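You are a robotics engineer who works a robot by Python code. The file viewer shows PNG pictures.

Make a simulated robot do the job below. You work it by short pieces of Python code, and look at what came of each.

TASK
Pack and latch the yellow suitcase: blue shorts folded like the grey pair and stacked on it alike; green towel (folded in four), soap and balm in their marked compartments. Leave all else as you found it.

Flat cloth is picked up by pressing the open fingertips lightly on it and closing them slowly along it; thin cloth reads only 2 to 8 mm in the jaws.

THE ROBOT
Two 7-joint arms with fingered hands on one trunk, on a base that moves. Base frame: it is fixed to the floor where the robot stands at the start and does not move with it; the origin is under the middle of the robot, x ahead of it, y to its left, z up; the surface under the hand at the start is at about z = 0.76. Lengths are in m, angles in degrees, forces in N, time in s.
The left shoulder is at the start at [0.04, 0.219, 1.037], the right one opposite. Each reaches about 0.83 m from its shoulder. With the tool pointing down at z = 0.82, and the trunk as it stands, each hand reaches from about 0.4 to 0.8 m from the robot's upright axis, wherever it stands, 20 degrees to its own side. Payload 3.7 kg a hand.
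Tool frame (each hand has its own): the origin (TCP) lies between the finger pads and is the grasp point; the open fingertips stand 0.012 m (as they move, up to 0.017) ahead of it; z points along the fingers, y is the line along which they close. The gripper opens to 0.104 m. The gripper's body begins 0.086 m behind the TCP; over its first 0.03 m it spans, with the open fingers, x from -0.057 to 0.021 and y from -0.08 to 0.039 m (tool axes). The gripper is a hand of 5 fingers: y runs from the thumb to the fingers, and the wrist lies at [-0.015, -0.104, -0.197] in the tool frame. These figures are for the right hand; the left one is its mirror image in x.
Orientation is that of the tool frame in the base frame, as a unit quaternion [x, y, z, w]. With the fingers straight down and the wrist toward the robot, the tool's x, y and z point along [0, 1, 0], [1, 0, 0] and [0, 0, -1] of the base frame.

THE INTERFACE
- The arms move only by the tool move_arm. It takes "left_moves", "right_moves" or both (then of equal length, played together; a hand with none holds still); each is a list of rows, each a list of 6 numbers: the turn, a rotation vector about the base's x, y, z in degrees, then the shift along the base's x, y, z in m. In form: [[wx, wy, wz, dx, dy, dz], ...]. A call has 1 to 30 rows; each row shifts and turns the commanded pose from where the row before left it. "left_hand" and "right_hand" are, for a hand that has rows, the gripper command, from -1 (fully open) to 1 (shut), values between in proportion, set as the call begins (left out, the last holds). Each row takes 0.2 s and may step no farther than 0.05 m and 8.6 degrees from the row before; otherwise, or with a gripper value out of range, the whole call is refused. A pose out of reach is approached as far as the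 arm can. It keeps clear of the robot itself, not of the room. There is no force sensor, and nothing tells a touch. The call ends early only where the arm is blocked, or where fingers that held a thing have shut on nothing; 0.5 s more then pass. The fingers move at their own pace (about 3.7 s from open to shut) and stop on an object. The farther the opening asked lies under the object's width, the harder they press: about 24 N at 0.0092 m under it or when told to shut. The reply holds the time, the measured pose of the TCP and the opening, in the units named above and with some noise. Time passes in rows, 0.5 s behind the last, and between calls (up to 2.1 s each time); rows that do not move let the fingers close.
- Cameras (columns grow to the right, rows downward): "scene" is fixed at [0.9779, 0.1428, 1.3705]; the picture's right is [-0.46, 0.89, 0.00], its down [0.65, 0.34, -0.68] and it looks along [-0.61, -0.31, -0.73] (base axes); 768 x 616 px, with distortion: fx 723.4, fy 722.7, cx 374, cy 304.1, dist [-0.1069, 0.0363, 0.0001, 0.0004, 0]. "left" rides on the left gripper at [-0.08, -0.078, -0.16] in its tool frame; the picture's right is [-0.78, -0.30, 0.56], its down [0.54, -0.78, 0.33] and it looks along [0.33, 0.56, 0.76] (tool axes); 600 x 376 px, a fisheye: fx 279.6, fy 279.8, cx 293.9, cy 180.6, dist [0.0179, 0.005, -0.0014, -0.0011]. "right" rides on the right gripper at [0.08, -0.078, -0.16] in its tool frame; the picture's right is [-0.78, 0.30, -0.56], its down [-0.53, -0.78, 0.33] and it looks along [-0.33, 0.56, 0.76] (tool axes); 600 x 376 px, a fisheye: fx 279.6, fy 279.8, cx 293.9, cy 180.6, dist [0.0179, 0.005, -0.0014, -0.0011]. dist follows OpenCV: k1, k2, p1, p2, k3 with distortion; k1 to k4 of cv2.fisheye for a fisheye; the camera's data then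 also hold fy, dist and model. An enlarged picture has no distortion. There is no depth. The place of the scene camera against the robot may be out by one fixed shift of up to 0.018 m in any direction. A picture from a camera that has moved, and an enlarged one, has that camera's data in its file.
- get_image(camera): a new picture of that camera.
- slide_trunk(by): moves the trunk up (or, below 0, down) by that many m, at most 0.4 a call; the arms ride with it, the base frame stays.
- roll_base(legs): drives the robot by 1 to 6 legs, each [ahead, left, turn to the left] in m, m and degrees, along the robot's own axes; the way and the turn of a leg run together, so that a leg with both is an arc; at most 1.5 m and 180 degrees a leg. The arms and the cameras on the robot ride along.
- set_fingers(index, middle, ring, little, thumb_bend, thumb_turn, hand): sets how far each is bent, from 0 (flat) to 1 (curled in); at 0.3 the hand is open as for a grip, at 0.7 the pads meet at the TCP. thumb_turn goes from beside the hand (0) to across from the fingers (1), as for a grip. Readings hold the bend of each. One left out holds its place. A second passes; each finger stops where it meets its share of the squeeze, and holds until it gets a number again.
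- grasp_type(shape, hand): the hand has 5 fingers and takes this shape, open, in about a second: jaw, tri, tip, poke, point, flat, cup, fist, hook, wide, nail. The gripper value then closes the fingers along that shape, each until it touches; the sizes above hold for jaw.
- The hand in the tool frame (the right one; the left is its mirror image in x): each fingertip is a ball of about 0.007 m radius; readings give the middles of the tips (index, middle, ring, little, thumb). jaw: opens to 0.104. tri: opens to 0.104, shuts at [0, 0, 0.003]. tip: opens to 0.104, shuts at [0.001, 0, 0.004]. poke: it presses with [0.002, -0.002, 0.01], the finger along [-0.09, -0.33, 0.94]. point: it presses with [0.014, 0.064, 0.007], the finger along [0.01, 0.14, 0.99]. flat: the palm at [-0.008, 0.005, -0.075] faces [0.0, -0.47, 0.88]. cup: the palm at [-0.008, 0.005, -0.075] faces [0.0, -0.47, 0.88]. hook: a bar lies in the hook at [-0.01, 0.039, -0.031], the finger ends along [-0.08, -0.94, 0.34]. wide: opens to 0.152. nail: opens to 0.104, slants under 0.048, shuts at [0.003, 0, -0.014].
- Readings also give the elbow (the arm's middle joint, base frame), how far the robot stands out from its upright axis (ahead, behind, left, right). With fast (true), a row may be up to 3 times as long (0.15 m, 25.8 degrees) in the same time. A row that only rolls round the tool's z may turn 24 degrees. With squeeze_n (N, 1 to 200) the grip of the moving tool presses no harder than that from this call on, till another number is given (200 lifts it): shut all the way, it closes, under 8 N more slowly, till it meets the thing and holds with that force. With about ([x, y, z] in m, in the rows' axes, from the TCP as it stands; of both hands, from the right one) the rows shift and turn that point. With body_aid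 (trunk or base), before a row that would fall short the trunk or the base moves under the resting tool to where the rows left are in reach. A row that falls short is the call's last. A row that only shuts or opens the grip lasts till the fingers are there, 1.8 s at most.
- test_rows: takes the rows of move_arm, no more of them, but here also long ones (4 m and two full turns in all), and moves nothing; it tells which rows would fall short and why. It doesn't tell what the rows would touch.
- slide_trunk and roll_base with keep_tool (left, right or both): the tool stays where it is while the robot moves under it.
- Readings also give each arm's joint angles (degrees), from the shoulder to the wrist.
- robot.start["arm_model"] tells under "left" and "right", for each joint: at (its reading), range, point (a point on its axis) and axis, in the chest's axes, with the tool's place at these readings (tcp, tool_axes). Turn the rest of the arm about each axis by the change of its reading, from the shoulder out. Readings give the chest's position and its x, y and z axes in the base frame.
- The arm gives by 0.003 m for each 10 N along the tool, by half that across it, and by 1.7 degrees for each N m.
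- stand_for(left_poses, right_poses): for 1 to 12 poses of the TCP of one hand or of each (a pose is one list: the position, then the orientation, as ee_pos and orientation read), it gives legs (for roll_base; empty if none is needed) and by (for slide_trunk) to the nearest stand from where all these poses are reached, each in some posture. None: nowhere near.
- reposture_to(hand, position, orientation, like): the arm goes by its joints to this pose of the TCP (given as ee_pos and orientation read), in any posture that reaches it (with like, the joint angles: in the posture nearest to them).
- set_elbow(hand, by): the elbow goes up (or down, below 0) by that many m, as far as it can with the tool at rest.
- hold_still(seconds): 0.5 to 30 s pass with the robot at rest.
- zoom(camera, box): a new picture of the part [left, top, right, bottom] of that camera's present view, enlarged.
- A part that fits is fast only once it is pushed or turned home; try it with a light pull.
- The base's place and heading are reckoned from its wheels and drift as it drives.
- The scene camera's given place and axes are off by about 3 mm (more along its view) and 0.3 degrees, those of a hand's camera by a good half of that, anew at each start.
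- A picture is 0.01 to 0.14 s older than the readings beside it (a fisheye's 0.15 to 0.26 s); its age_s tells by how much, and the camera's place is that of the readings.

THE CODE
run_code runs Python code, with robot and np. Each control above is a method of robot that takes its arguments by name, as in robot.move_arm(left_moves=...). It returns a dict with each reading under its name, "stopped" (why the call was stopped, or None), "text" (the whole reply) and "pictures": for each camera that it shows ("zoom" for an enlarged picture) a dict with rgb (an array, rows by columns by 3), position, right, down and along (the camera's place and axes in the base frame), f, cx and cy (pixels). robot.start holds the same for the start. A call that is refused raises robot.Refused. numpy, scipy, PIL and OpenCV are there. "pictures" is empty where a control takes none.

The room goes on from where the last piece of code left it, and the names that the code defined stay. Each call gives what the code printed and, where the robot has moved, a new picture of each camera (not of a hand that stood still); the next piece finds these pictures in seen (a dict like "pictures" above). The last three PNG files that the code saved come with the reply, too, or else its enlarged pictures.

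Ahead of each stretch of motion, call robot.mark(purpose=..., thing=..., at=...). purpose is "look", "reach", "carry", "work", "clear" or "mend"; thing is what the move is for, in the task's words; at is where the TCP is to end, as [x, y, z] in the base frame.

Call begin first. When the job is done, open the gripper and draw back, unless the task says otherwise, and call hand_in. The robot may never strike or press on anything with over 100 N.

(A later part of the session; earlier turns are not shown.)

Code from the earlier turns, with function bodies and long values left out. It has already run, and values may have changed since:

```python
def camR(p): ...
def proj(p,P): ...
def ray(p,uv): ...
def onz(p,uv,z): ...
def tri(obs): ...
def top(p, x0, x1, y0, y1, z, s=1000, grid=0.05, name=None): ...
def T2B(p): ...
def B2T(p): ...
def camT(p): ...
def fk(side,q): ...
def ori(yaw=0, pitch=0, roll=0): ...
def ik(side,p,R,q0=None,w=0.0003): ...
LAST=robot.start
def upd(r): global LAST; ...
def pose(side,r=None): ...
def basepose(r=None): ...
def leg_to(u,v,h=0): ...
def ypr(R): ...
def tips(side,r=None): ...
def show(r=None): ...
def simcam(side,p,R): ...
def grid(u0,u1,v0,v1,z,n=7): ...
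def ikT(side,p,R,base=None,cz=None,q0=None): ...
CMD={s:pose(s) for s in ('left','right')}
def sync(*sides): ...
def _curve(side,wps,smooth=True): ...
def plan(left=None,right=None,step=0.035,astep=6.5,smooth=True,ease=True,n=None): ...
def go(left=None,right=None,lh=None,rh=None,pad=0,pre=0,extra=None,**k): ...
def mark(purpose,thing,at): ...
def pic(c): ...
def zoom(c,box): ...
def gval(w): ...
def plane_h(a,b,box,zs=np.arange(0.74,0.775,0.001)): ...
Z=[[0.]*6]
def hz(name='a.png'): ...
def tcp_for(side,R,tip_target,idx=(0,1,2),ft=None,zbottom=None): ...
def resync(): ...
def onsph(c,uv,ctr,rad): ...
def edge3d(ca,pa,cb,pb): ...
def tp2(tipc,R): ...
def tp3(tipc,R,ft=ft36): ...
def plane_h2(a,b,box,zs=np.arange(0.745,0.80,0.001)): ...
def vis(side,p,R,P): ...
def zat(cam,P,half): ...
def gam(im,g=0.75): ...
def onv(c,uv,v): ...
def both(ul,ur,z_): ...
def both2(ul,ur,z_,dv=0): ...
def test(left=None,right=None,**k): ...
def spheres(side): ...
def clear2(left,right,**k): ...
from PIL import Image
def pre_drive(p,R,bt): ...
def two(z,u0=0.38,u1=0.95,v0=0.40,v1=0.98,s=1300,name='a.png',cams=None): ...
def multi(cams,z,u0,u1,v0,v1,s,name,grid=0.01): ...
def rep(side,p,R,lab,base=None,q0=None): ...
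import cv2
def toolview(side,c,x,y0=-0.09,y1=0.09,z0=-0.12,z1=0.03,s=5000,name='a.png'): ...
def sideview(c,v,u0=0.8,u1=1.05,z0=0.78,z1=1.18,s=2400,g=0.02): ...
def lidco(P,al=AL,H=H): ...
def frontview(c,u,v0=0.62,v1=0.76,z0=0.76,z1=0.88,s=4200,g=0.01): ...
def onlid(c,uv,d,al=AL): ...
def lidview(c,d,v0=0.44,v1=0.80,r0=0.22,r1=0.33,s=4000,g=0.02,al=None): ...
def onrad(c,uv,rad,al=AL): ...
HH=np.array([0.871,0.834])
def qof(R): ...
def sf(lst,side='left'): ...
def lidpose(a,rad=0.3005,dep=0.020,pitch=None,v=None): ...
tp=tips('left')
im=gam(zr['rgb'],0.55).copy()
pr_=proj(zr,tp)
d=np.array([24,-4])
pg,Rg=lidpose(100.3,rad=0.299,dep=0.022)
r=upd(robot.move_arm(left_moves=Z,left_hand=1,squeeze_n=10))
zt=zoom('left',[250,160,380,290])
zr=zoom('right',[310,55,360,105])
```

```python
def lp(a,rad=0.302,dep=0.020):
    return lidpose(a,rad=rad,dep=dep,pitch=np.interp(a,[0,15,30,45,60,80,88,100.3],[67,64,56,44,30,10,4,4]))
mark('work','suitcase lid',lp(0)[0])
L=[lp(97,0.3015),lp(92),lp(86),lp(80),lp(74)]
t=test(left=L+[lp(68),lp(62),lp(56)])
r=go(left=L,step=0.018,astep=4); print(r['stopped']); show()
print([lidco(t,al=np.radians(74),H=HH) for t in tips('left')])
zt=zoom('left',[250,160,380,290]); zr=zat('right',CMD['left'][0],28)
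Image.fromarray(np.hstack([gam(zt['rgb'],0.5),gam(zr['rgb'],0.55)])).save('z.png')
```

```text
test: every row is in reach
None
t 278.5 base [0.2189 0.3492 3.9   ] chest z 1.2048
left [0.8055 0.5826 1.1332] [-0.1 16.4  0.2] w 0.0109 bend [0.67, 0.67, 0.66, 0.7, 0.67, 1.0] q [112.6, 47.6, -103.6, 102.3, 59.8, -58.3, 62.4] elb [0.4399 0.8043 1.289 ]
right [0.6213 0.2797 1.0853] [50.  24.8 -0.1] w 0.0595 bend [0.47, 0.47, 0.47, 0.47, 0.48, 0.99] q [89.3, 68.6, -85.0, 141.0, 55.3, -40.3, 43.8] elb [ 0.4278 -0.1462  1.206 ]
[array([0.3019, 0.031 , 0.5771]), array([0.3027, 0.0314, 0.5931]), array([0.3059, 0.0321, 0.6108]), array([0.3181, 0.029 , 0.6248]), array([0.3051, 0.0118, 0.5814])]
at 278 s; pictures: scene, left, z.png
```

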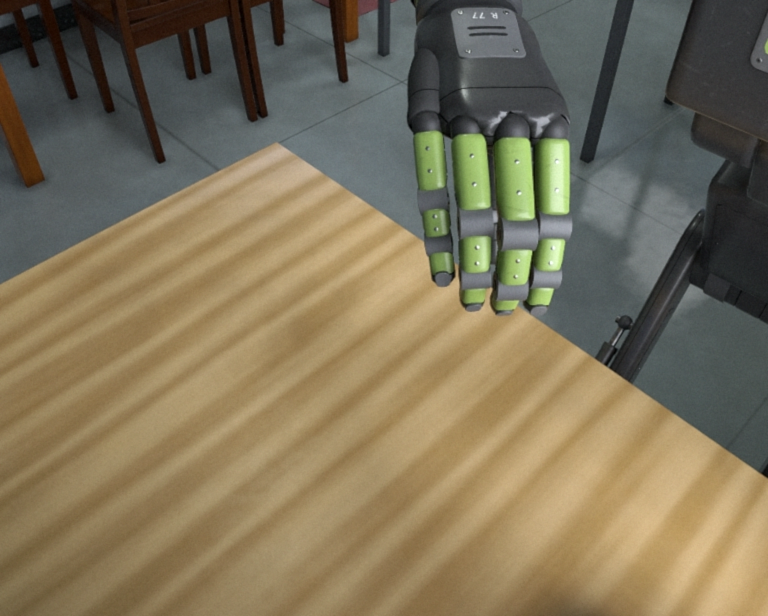

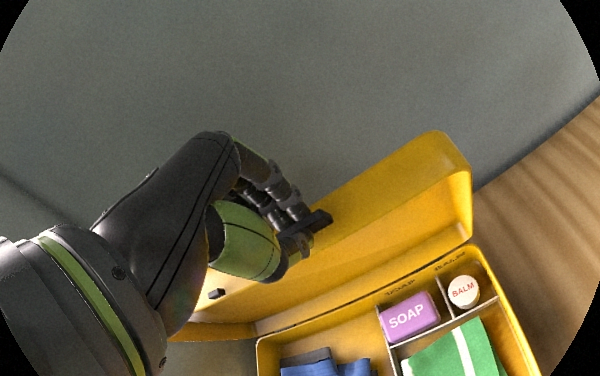

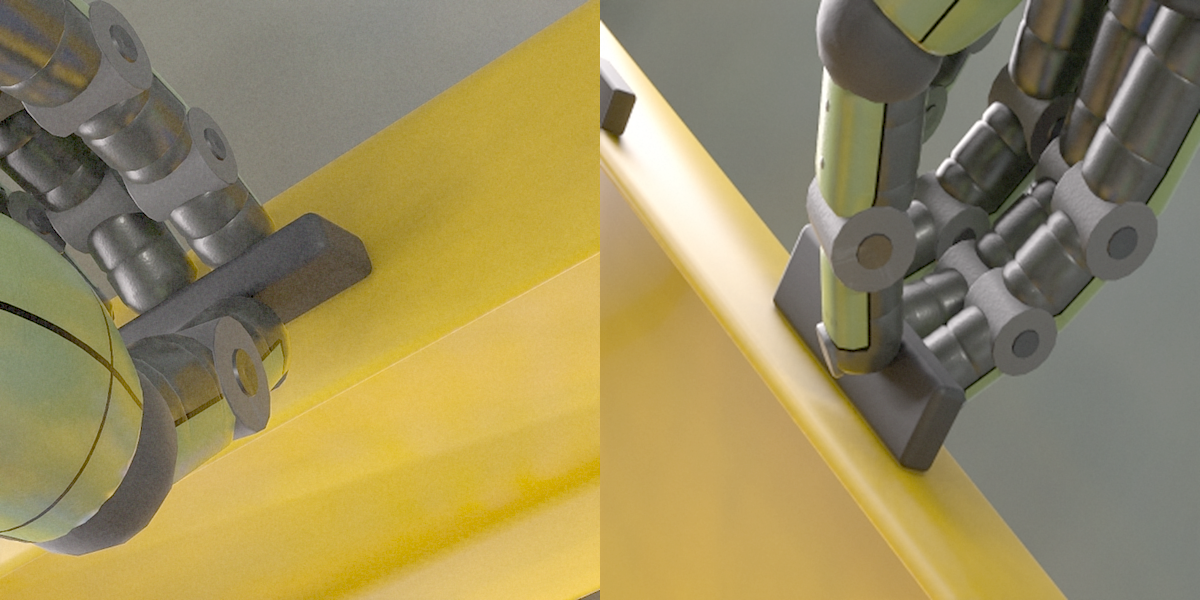

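```python
def lp(a,rad=0.3005,dep=0.020):
    return lidpose(a,rad=rad,dep=dep,pitch=np.interp(a,[0,3,10,20,40,60,74],[69,73,77,72,54,34,18]))
L=[lp(69,0.301),lp(63),lp(58)]
r=go(left=L,step=0.018,astep=4); print(r['stopped']); show()
print([lidco(t,al=np.radians(58),H=HH) for t in tips('left')])
zt=zoom('left',[250,160,380,290]); zr=zat('right',CMD['left'][0],28)
Image.fromarray(np.hstack([gam(zt['rgb'],0.5),gam(zr['rgb'],0.55)])).save('z.png')
for b in ([0.07,0.339,3.9],):
    q=LAST['left_joint angles']
    for a in (58,50,40,30,20,10,3,0):
        p,R=lp(a); o=ikT('left',p,R,cz=1.205,q0=q,base=b); q=list(o[0]); print(a,np.round(p,3),o[0],o[1],'elb',np.round(o[3][3],2),'wr',np.round(o[3][5],3))
```

```text
None
t 280.3 base [0.2189 0.3492 3.9   ] chest z 1.2058
left [0.7261 0.5832 1.1035] [-0.2 36.4 -0.1] w 0.0096 bend [0.67, 0.66, 0.66, 0.7, 0.67, 1.0] q [102.3, 62.9, -105.1, 132.9, 16.4, -64.2, 89.6] elb [0.3825 0.8532 1.236 ]
right [0.6212 0.2801 1.0851] [50.  24.8 -0.1] w 0.0595 bend [0.47, 0.47, 0.47, 0.47, 0.48, 0.99] q [89.1, 68.5, -85.1, 140.9, 55.1, -40.2, 43.8] elb [ 0.4276 -0.1455  1.2061]
[array([0.3024, 0.0317, 0.5777]), array([0.3031, 0.032 , 0.5937]), array([0.3063, 0.0325, 0.6114]), array([0.3181, 0.0286, 0.6254]), array([0.3038, 0.013 , 0.583 ])]
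58 [0.727 0.581 1.102] [ 100.   46. -105.   97.   22.  -46.   85.] 0.0 elb [0.31 0.79 1.24] wr [0.526 0.596 1.201]
50 [0.691 0.581 1.08 ] [  91.   52. -103.  108.   -0.  -52.   97.] 0.0 elb [0.29 0.81 1.21] wr [0.479 0.596 1.149]
40 [0.651 0.581 1.045] [  80.   55. -104.  115.  -26.  -61.  110.] 0.0 elb [0.27 0.82 1.17] wr [0.43  0.596 1.076]
30 [0.618 0.581 1.003] [  70.   55. -108.  114.  -48.  -71.  121.] 0.0 elb [0.26 0.82 1.13] wr [0.394 0.596 1.   ]
20 [0.592 0.581 0.957] [  61.   50. -112.  105.  -65.  -83.  130.] 0.0 elb [0.26 0.8  1.09] wr [0.372 0.596 0.918]
10 [0.575 0.581 0.907] [  53.   44. -114.   94.  -72.  -91.  137.] 0.0 elb [0.27 0.78 1.06] wr [0.359 0.596 0.849]
3 [0.569 0.581 0.871] [  51.   43. -115.   91.  -71.  -90.  139.] 0.0 elb [0.26 0.78 1.04] wr [0.349 0.596 0.828]
0 [0.567 0.581 0.855] [  51.   43. -115.   91.  -68.  -88.  138.] 0.0 elb [0.26 0.78 1.05] wr [0.346 0.596 0.828]
at 280 s; pictures: scene, left, z.png
```

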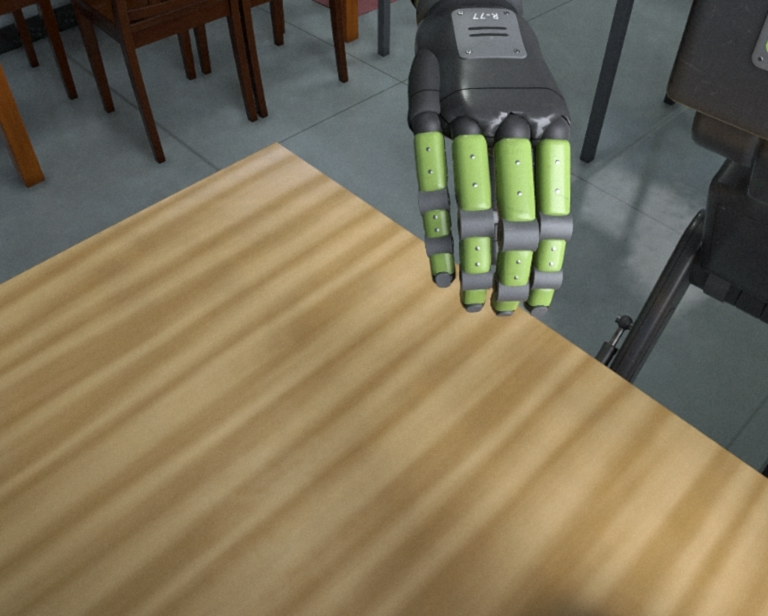

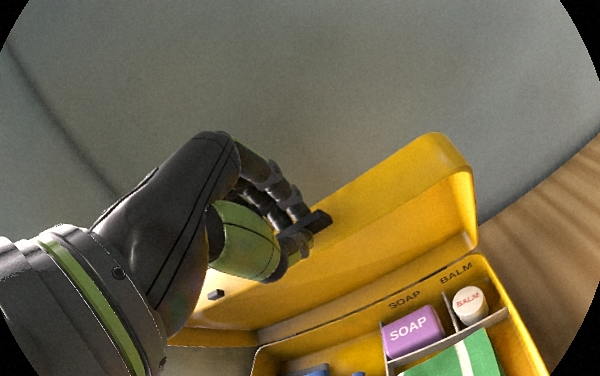

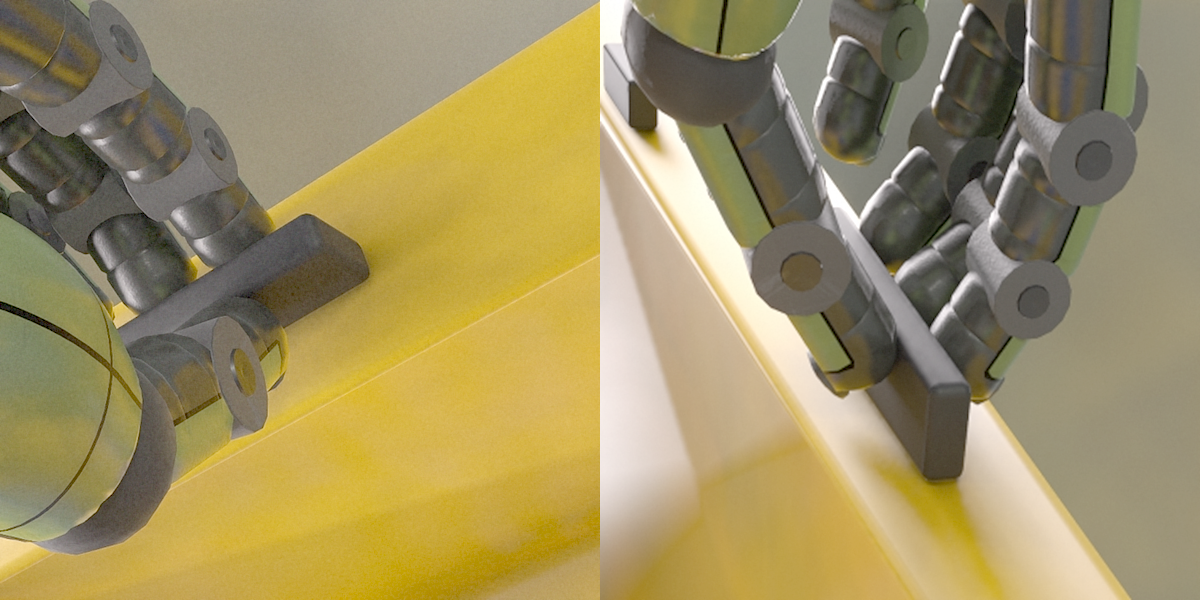

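```python
p_before=pose('left'); zb=zt
r=upd(robot.roll_base(legs=[[-0.15,0,0]],keep_tool='left')); print(r['stopped']); resync(); show()
print([lidco(t,al=np.radians(58),H=HH) for t in tips('left')])
zt=zoom('left',[250,160,380,290]); zr=zat('right',CMD['left'][0],24)
Image.fromarray(np.hstack([gam(zb['rgb'],0.5),gam(zt['rgb'],0.5),gam(zr['rgb'],0.55)])).save('z.png')
cl=pic('left'); multi([cl],0.834,0.76,0.90,0.44,0.70,4000,'a.png',grid=0.02)
```

```text
None
resync left [0.733  0.5829 1.1051] [-0.1092 36.399   0.0145]
resync right [0.4783 0.2693 1.0847] [49.843  24.8123 -0.0008]
t 283.9 base [0.0739 0.3369 3.9   ] chest z 1.2025
left [0.7328 0.5828 1.1046] [-0.1 36.4  0. ] w 0.0093 bend [0.67, 0.67, 0.65, 0.7, 0.67, 1.0] q [100.8, 46.6, -105.1, 97.8, 21.7, -45.3, 84.9] elb [0.3129 0.7922 1.2418]
right [0.4784 0.2697 1.085 ] [50.  24.8 -0.1] w 0.0595 bend [0.47, 0.47, 0.47, 0.47, 0.48, 0.99] q [89.7, 68.5, -84.9, 140.8, 56.0, -40.4, 43.6] elb [ 0.2861 -0.1556  1.2038]
[array([0.2998, 0.0379, 0.5773]), array([0.2996, 0.0378, 0.5941]), array([0.3025, 0.0398, 0.6109]), array([0.3154, 0.0351, 0.6241]), array([0.3001, 0.0188, 0.5818])]
at 284 s; pictures: scene, right, left, z.png, a.png
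```

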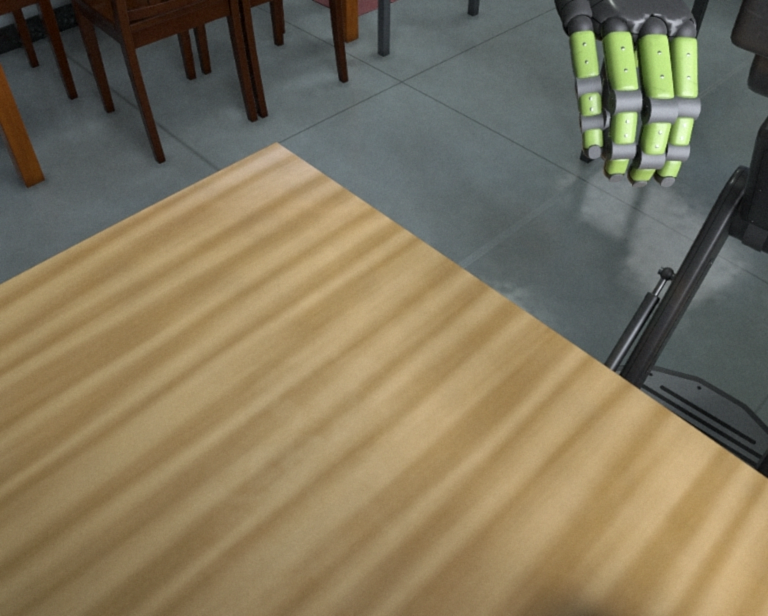

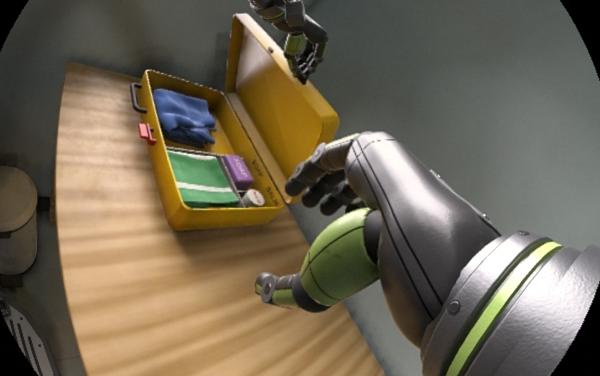

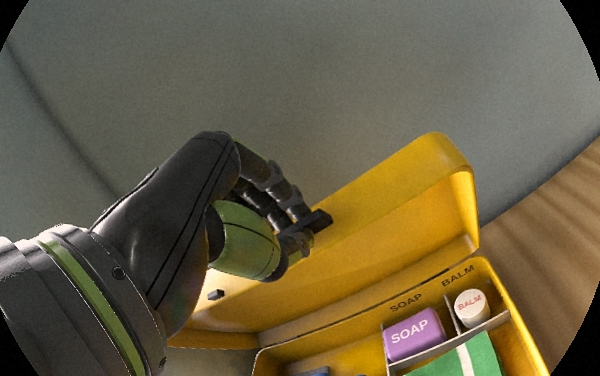

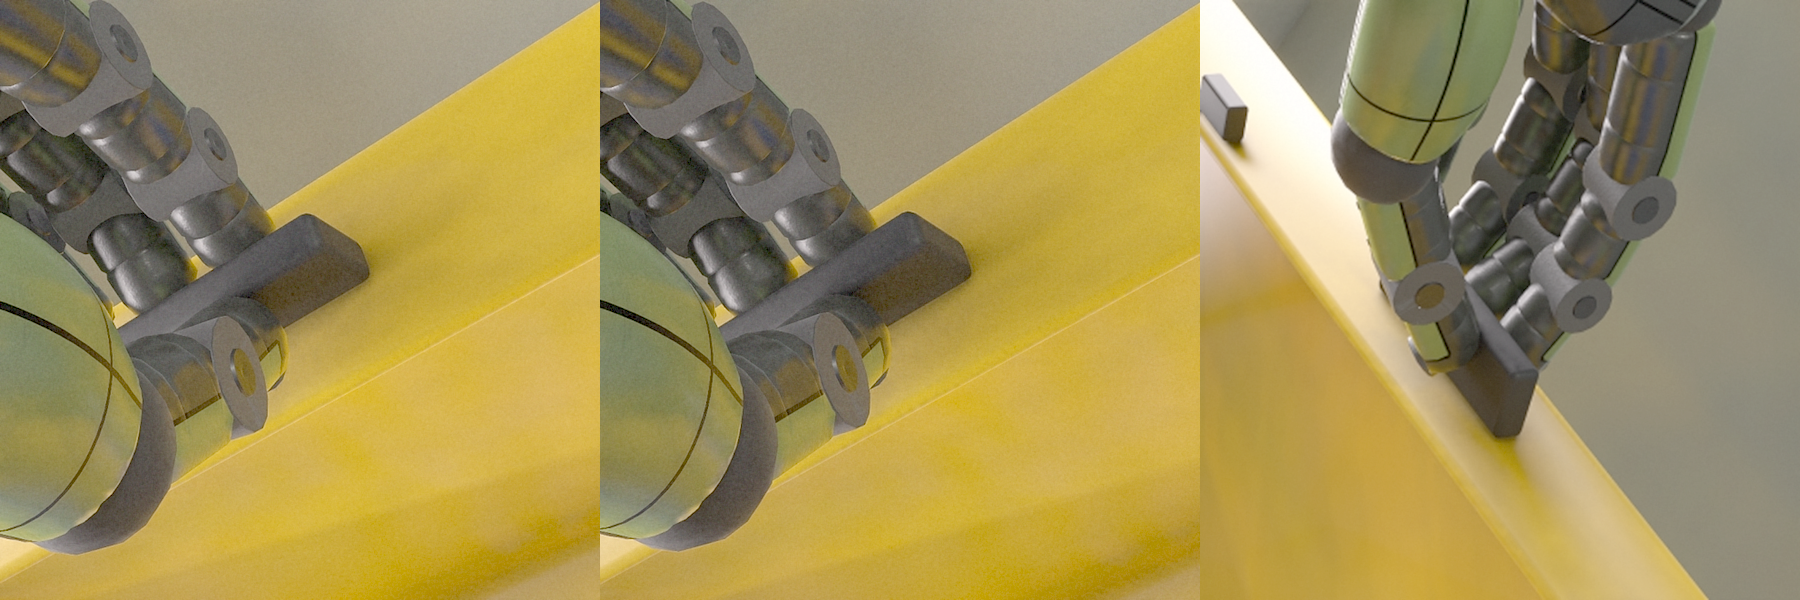

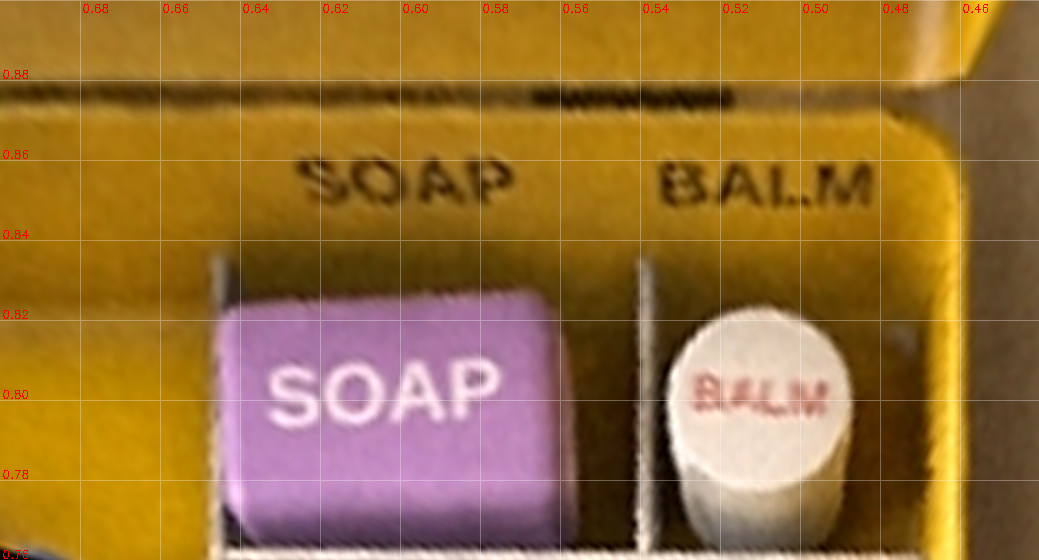

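```python
HH=np.array([0.8735,0.834])
L=[lp(a,0.301,0.021) for a in (54,47,40,33,26)]
t=test(left=L+[lp(a,0.301,0.021) for a in (19,12,7,3,0)])
if 'every row' in t['text']:
    r=go(left=L,step=0.022,astep=4.5); print(r['stopped']); show()
    lc=[lidco(t,al=np.radians(26),H=HH) for t in tips('left')]; print(lc)
    p,R=pose('left'); dr=lidco(p,np.radians(26),HH)-lidco(CMD['left'][0],np.radians(26),HH); print('defl',dr)
    z1=zoom('left',[250,160,380,290]); z2=zat('right',CMD['left'][0],24)
    Image.fromarray(np.hstack([gam(z1['rgb'],0.5),gam(z2['rgb'],0.55)])).save('z.png')
```

```text
test: every row is in reach
None
t 286.2 base [0.074  0.3369 3.9   ] chest z 1.2023
left [0.6084 0.5832 0.9856] [ 0.7 66.7 -0.5] w 0.0103 bend [0.68, 0.67, 0.66, 0.7, 0.67, 1.0] q [64.7, 54.8, -107.5, 113.1, -56.0, -75.1, 123.8] elb [0.2591 0.8188 1.113 ]
right [0.4784 0.2704 1.0853] [50.  24.8 -0.2] w 0.0595 bend [0.47, 0.47, 0.47, 0.47, 0.48, 0.99] q [89.7, 68.5, -84.9, 140.8, 56.1, -40.4, 43.5] elb [ 0.2861 -0.1556  1.2038]
[array([0.3032, 0.0321, 0.5782]), array([0.3013, 0.0315, 0.5946]), array([0.3043, 0.032 , 0.6105]), array([0.3172, 0.0291, 0.6246]), array([0.3028, 0.0134, 0.5836])]
defl [ 0.0002 -0.0007  0.0022]
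at 286 s; pictures: scene, left, z.png
```

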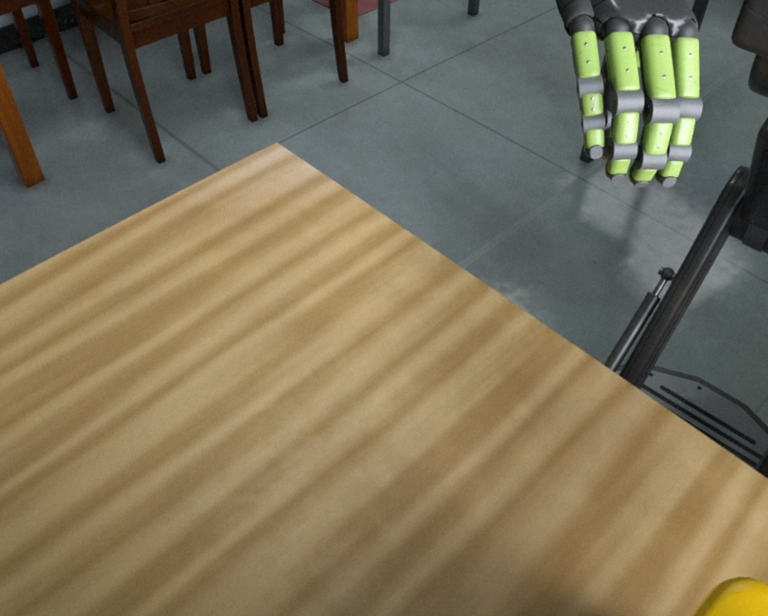

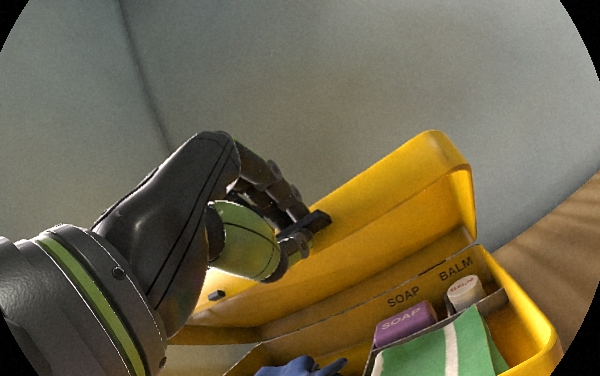

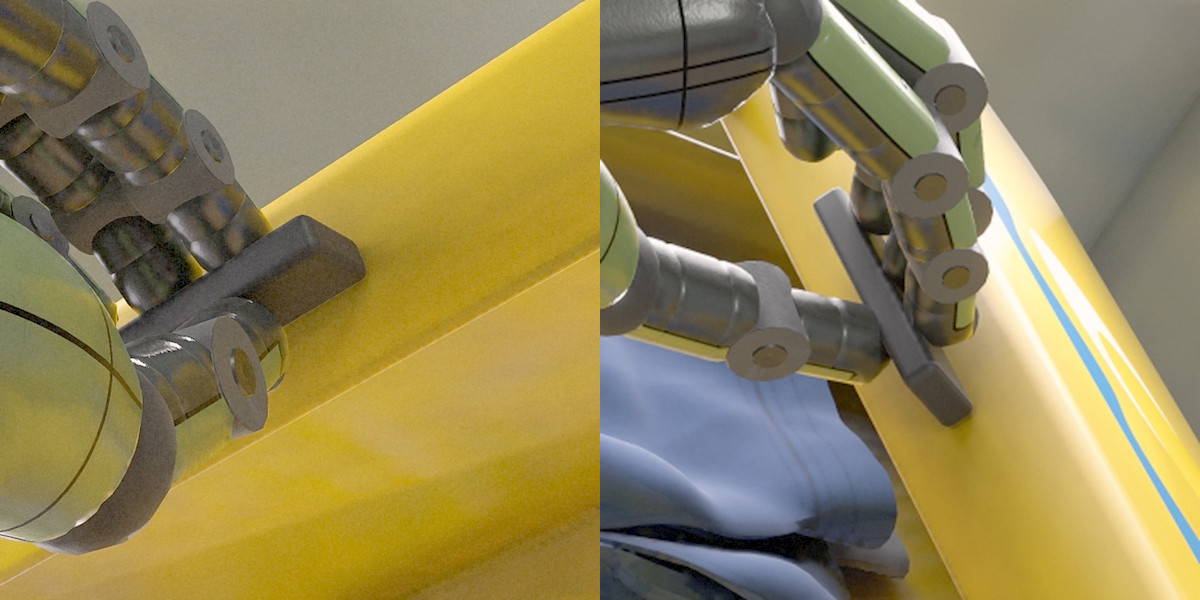

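```python
L=[lp(a,r_,0.021) for a,r_ in ((19,0.301),(12,0.301),(7,0.3012),(3,0.3018),(1.3,0.302),(0,0.302))]
r=go(left=L,step=0.016,astep=3); print(r['stopped']); show()
print([lidco(t,al=0,H=HH) for t in tips('left')], pose('left')[0]-CMD['left'][0])
cl=pic('left'); cr=pic('right')
z1=zoom('left',[180,130,480,376]); z2=zat('right',(0.58,0.6,0.835),55)
Image.fromarray(np.hstack([np.array(Image.fromarray(gam(z1['rgb'],0.7)).resize((732,600))),gam(z2['rgb'],0.7)])).save('z.png')
```

```text
None
t 288.4 base [0.0741 0.3369 3.9   ] chest z 1.203
left [0.568  0.5831 0.8557] [ 0.2 69.2  0.1] w 0.01 bend [0.7, 0.68, 0.68, 0.7, 0.67, 1.0] q [48.7, 44.8, -112.2, 93.2, -70.2, -86.9, 137.1] elb [0.2597 0.7808 1.0412]
right [0.4787 0.27   1.0849] [50.  24.7 -0.2] w 0.0595 bend [0.47, 0.47, 0.47, 0.47, 0.48, 0.99] q [89.6, 68.5, -85.0, 140.9, 55.9, -40.4, 43.6] elb [ 0.2861 -0.1556  1.2038]
[array([0.2993, 0.0296, 0.5784]), array([0.2987, 0.0307, 0.5943]), array([0.3014, 0.0299, 0.6112]), array([0.3134, 0.0351, 0.6244]), array([0.3075, 0.0119, 0.5827])] [-0.0002  0.0021 -0.0006]
at 288 s; pictures: scene, left, z.png
```

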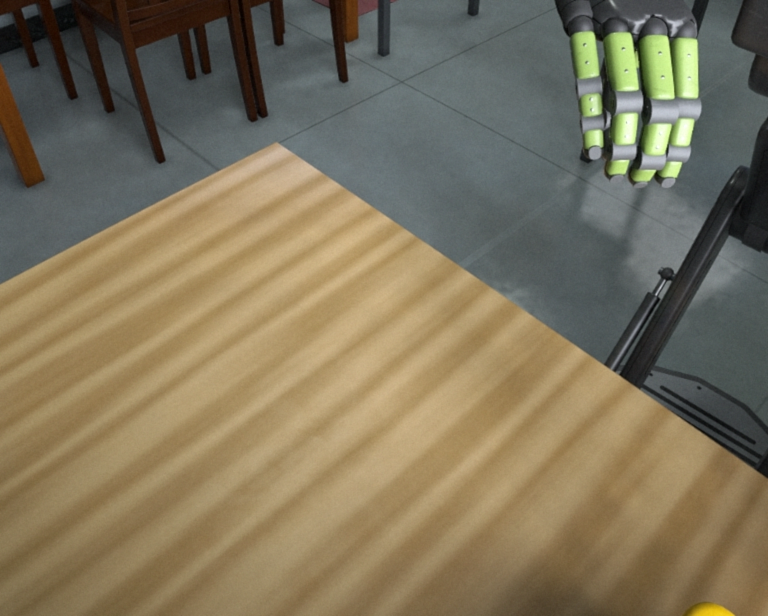

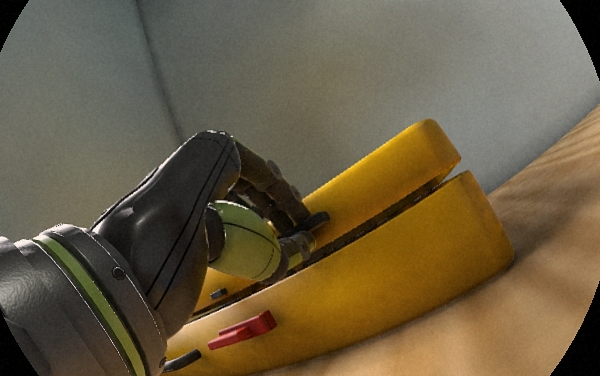

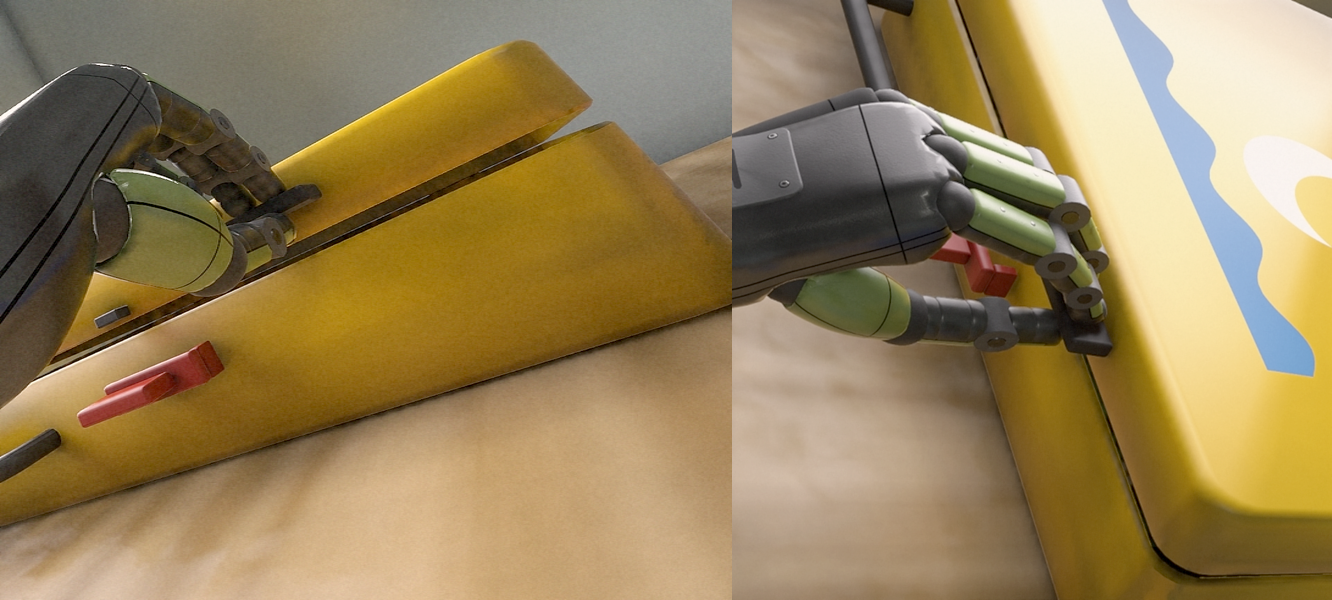

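```python
z1=zoom('left',[190,230,340,376]); z2=zoom('left',[330,110,520,300])
a=np.hstack([frontview(z1,0.584,0.56,0.74,0.75,0.88,s=5000),frontview(z2,0.584,0.45,0.58,0.75,0.88,s=5000)]); Image.fromarray(a).save('a.png')
```

```text
at 288 s; pictures: a.png
```

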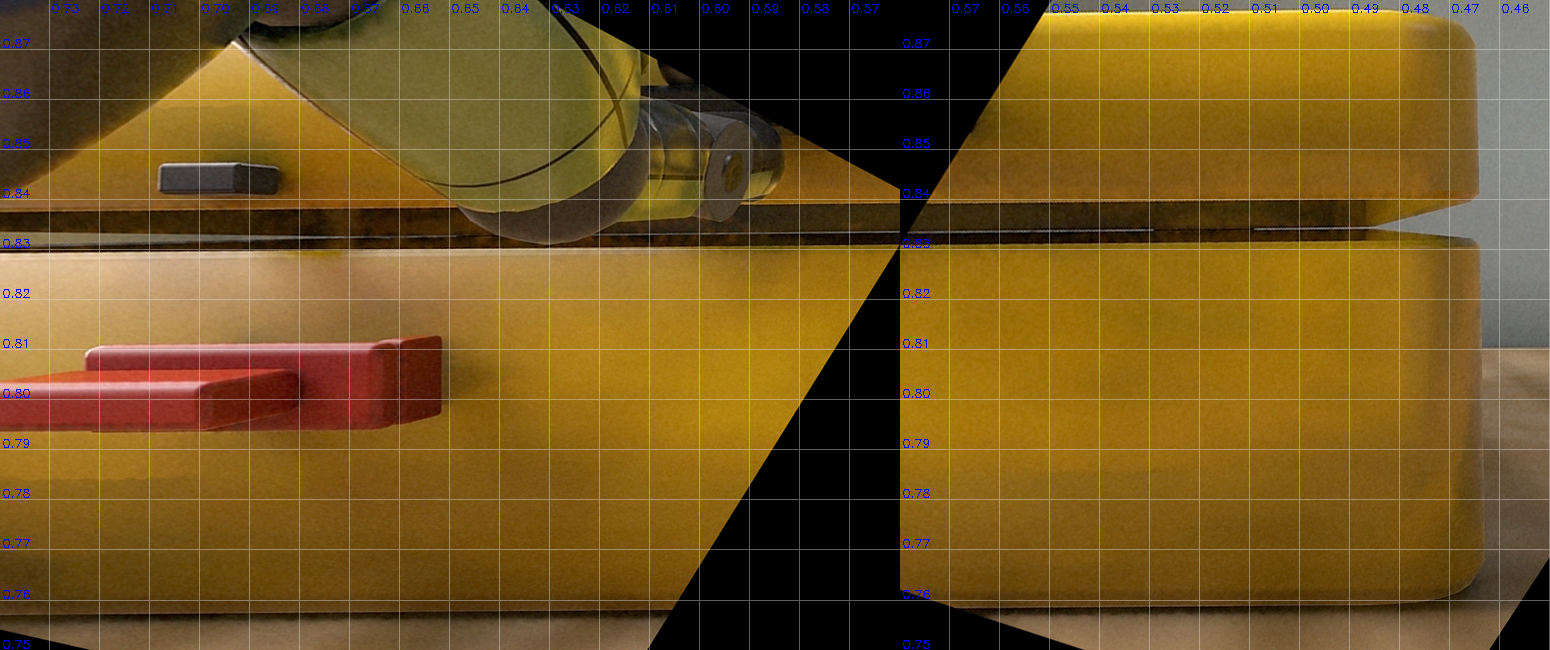

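```python
p,R=CMD['left']
r=go(left=[(p+np.array([0.0004,0.001,-0.0092]),R)],n=3); print(r['stopped']); show(); print(pose('left')[0]-CMD['left'][0])
z1=zoom('left',[190,230,340,376]); z2=zoom('left',[330,110,520,300])
a=np.hstack([frontview(z1,0.584,0.56,0.74,0.75,0.88,s=5000),frontview(z2,0.584,0.45,0.58,0.75,0.88,s=5000)]); Image.fromarray(a).save('a.png')
z3=zoom('right',[115,105,175,165]); Image.fromarray(gam(z3['rgb'],0.7)).save('z.png')
```

```text
off left [-0.0012  0.0013  0.0039] 0.7
None
t 289.3 base [0.0741 0.3369 3.9   ] chest z 1.2031
left [0.5674 0.5833 0.851 ] [ 0.3 69.7 -0. ] w 0.0106 bend [0.68, 0.67, 0.67, 0.7, 0.67, 1.0] q [47.9, 44.0, -112.0, 91.3, -70.8, -87.2, 138.2] elb [0.2596 0.7777 1.0369]
right [0.478  0.2694 1.0856] [50.  24.8 -0.2] w 0.0595 bend [0.47, 0.47, 0.47, 0.47, 0.48, 0.99] q [89.6, 68.5, -85.0, 140.8, 55.9, -40.3, 43.5] elb [ 0.2861 -0.1556  1.2038]
[-0.0012  0.0013  0.0039]
at 289 s; pictures: scene, left, a.png, z.png
```

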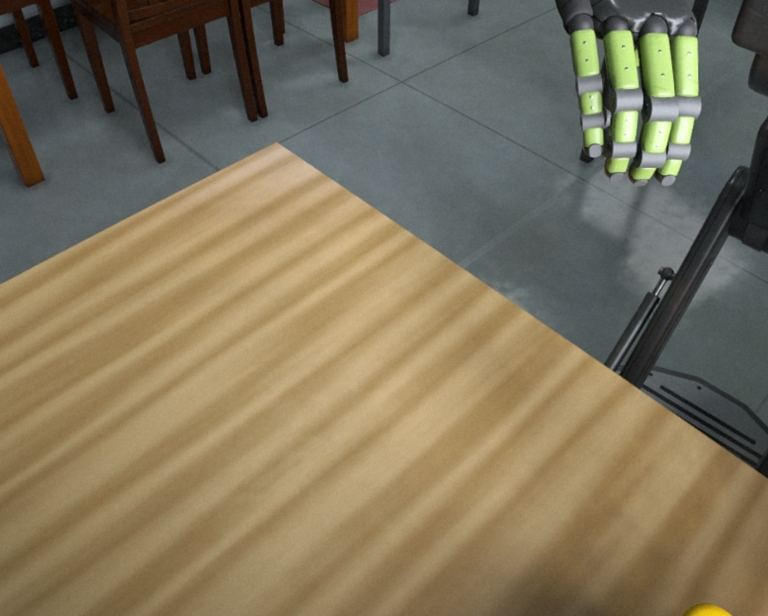

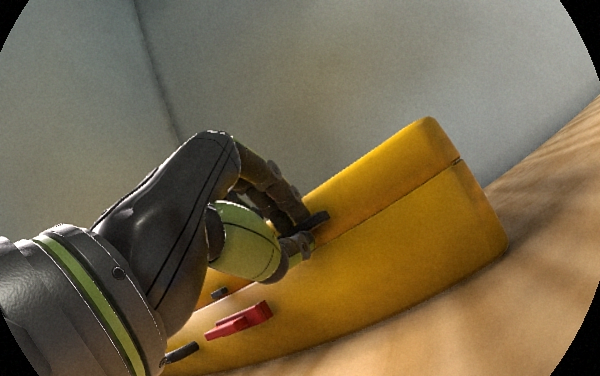

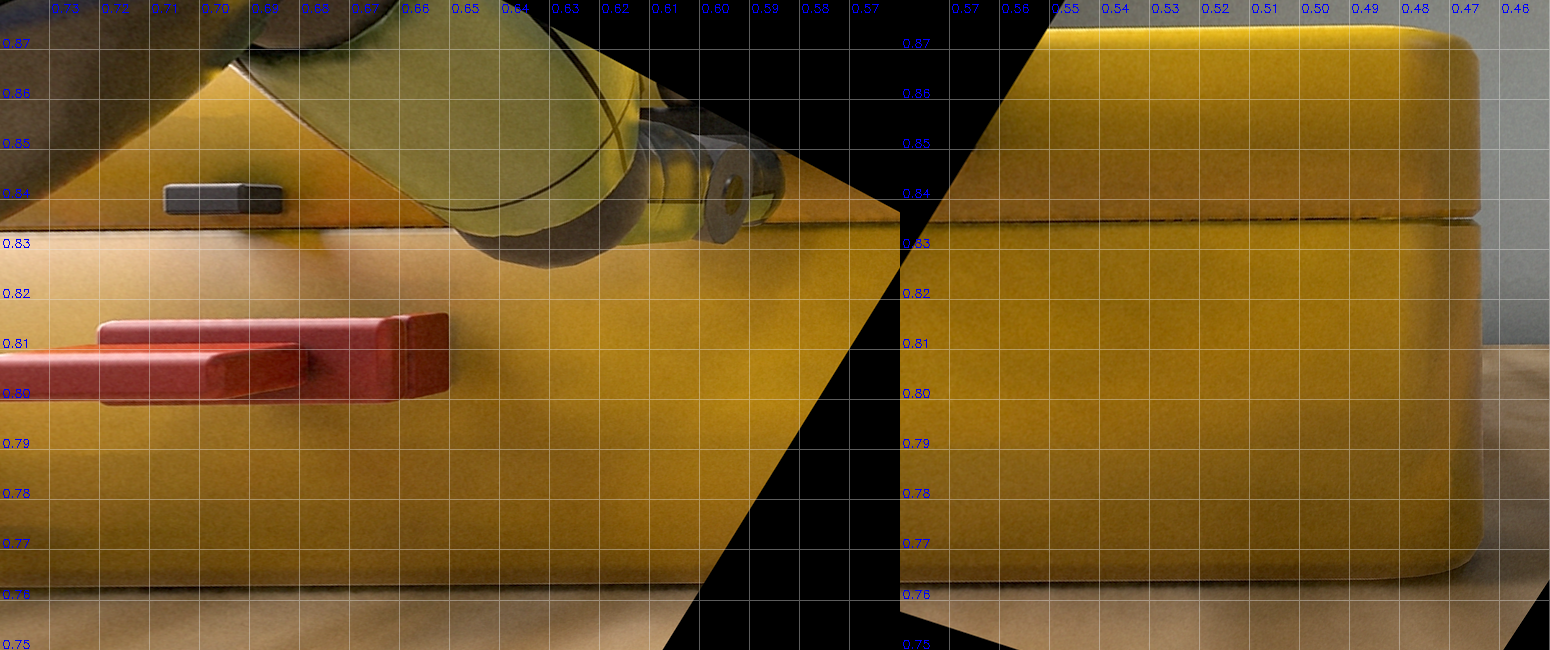

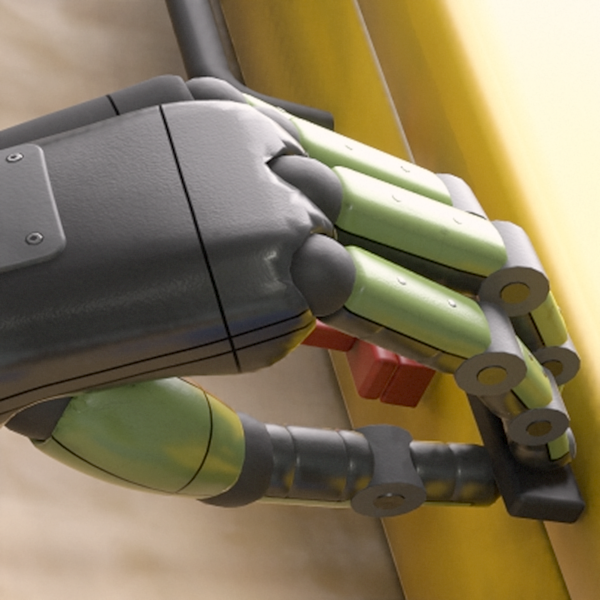

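```python
RK=ori(0,59)
def tcp_thumb(P,R=RK,t=np.array([0,-0.038,0.003])): return np.array(P)-R@t
mark('reach','suitcase latch',tcp_thumb((0.565,0.664,0.787)))
p,R=pose('left')
L=[(p+np.array([-0.022,0.002,0.002]),ori(0,67)),(np.array([0.528,0.62,0.84]),ori(0,63)),(tcp_thumb((0.508,0.663,0.789)),RK)]
print(L[-1][0]); t=test(left=L+[(tcp_thumb((0.565,0.664,0.787)),RK),(tcp_thumb((0.565,0.676,0.834)),RK)])
r=go(left=L,lh=gval(0.06),pre=2,step=0.016,astep=4,extra=dict(squeeze_n=200)); print(r['stopped'])
r=upd(robot.set_fingers(index=0.14,middle=0.14,ring=0.14,little=0.14,hand='left')); print(r['stopped']); show(); print(tips('left'))
cl=pic('left'); cr=pic('right')
z1=zoom('left',[220,170,400,350]); z2=zat('right',(0.55,0.68,0.81),32)
Image.fromarray(np.hstack([gam(z1['rgb'],0.7),gam(z2['rgb'],0.7)])).save('z.png')
```

```text
[0.525  0.663  0.8231]
test: every row is in reach
None
None
t 294.6 base [0.0741 0.3369 3.9   ] chest z 1.2021
left [0.525  0.6611 0.8221] [ 0.3 59.1  0.1] w 0.0976 bend [0.2, 0.19, 0.19, 0.23, 0.49, 0.98] q [48.1, 57.3, -115.6, 96.9, -70.5, -79.7, 144.7] elb [0.2157 0.8248 1.0718]
right [0.4786 0.2695 1.0851] [50.  24.8 -0.1] w 0.0595 bend [0.47, 0.47, 0.47, 0.47, 0.48, 0.99] q [89.7, 68.5, -84.9, 140.8, 56.1, -40.4, 43.5] elb [ 0.2861 -0.1556  1.2038]
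[[0.5586 0.6533 0.8896]
 [0.5623 0.6726 0.8898]
 [0.5567 0.6911 0.8902]
 [0.5374 0.7071 0.886 ]
 [0.5082 0.6599 0.7884]]
at 295 s; pictures: scene, left, z.png
```

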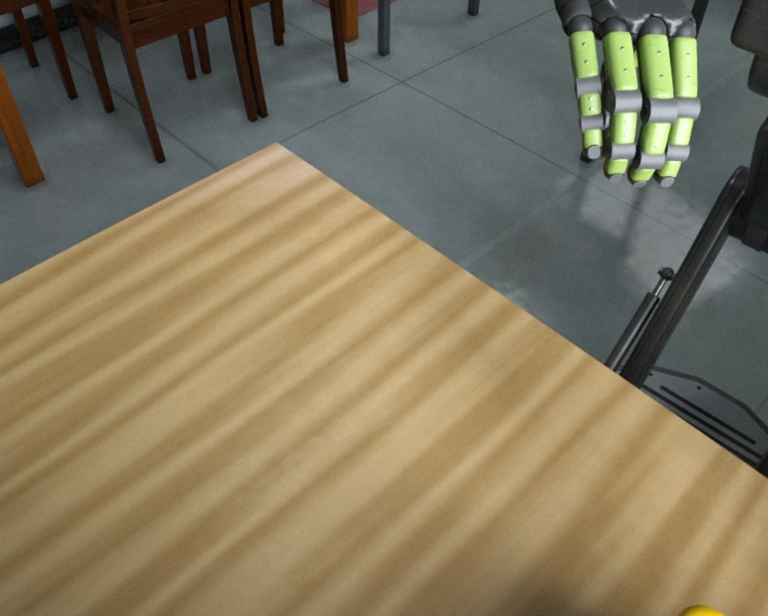

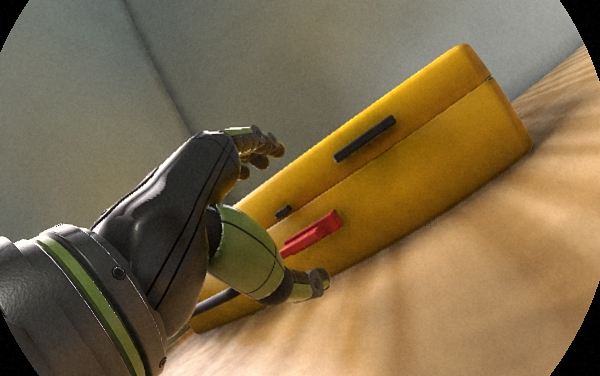

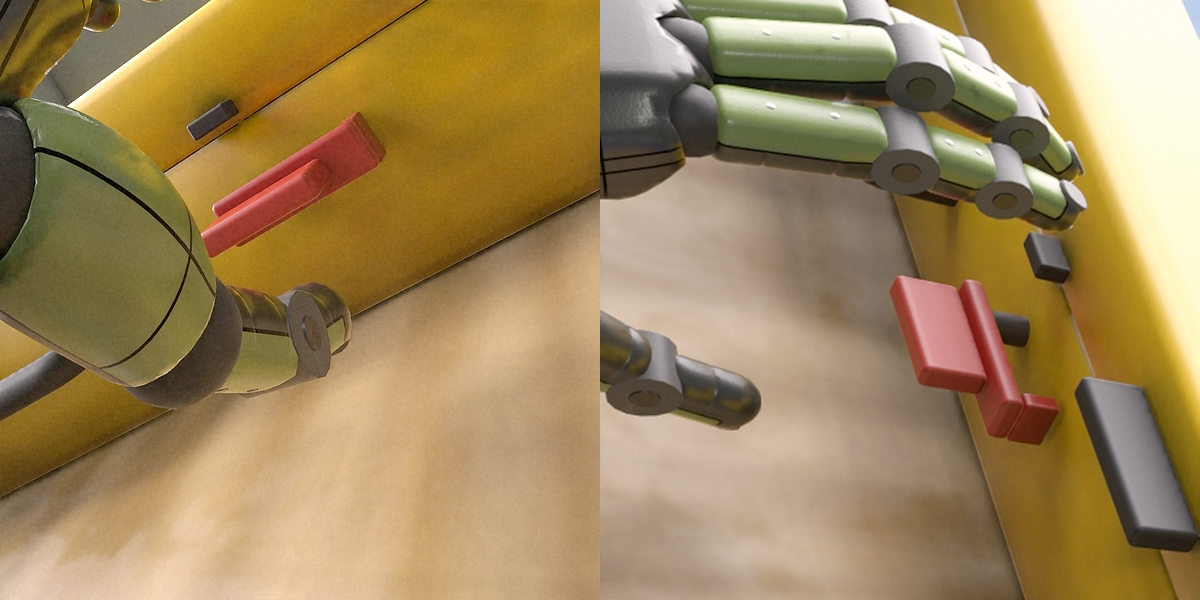

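```python
tp=tips('left'); pr_=proj(z2,tp[4:5])[0]; d=pr_-np.array([135,402]); print(pr_,d,proj(z1,tp[4:5]))
for n,a,b in (('wing front top R',(306,168),(322,372)),('arm end top front',(350,119),(397,402)),('catch front top R',(223,103),(446,267)),('arm left top front',(214,208),(362,284))):
    X,res=tri([(z1,a),(z2,tuple(np.array(b)+d))]); print(n,np.round(X,4),res)
Image.fromarray(np.hstack([frontview(z1,u,0.63,0.73,0.76,0.86,s=5500) for u in (0.584,0.566,0.548)])).save('a.png')
```

```text
[159.6998 395.5581] [24.6998 -6.4419] [[326.4976 325.9635]]
wing front top R [0.5479 0.6581 0.8147] [0.0016 0.0016]
arm end top front [0.5647 0.6455 0.8186] [0.0013 0.0013]
catch front top R [0.5787 0.6826 0.8429] [0.001 0.001]
arm left top front [0.5672 0.6992 0.8168] [0.0011 0.0011]
at 295 s; pictures: a.png
```

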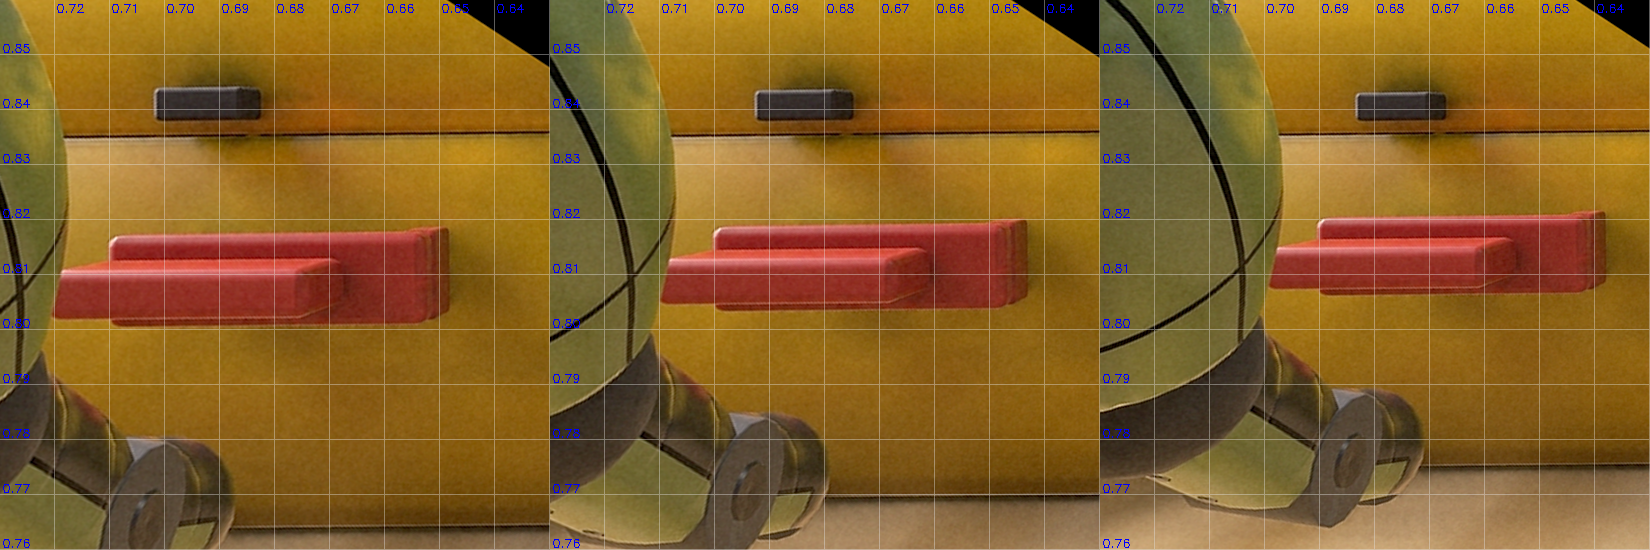

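```python
p,R=pose('left'); tt=R.T@(tips('left')[4]-p); e0=p-CMD['left'][0]; print(tt,e0)
PV_=np.array([0.691,0.811])
def th(a,r=0.024,off=0.0148,u=0.562):
    a=np.radians(a); q=PV_+r*np.array([-np.cos(a),np.sin(a)])+off*np.array([-np.sin(a),-np.cos(a)])
    return (tcp_thumb((u,q[0],q[1]),RK,tt)-e0,RK)
r=go(left=[th(0,off=0.023,u=0.54),th(0,off=0.022)],step=0.014); print(r['stopped']); print(tips('left'))
z1=zoom('left',[220,170,400,350])
mark('work','suitcase latch',th(90)[0])
r=go(left=[th(a) for a in (0,15,30,45,60,75,86)],step=0.0055); print(r['stopped']); show(); print(tips('left'), pose('left')[0]-CMD['left'][0])
z3=zoom('left',[220,170,400,350]); z2=zat('right',(0.56,0.685,0.825),28)
Image.fromarray(np.hstack([gam(z1['rgb'],0.7),gam(z3['rgb'],0.7),gam(z2['rgb'],0.7)])).save('z.png')
Image.fromarray(np.hstack([frontview(z3,u,0.63,0.73,0.77,0.87,s=5500) for u in (0.584,0.566,0.548)])).save('a.png')
```

```text
[-0.0011 -0.0376  0.0029] [-0.     -0.0019 -0.001 ]
None
[[0.6127 0.6599 0.8963]
 [0.6197 0.6788 0.899 ]
 [0.6114 0.6984 0.8978]
 [0.5904 0.7159 0.8931]
 [0.5621 0.6682 0.7885]]
None
t 298.4 base [0.0742 0.3368 3.9   ] chest z 1.2023
left [0.5789 0.6754 0.8676] [ 0.4 59.3 -0.3] w 0.1055 bend [0.14, 0.14, 0.14, 0.14, 0.36, 1.0] q [57.0, 59.7, -114.1, 98.0, -66.0, -70.7, 144.4] elb [0.2244 0.8332 1.1   ]
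right [0.4785 0.2694 1.0851] [50.  24.8 -0.1] w 0.0595 bend [0.47, 0.47, 0.47, 0.47, 0.48, 0.99] q [89.7, 68.5, -84.9, 140.9, 56.1, -40.5, 43.6] elb [ 0.2861 -0.1557  1.204 ]
[[0.6127 0.6674 0.9412]
 [0.6197 0.6864 0.9438]
 [0.6114 0.7059 0.9426]
 [0.5895 0.7246 0.9403]
 [0.5612 0.674  0.8316]] [-0.     -0.0021 -0.001 ]
at 298 s; pictures: scene, left, z.png, a.png
```

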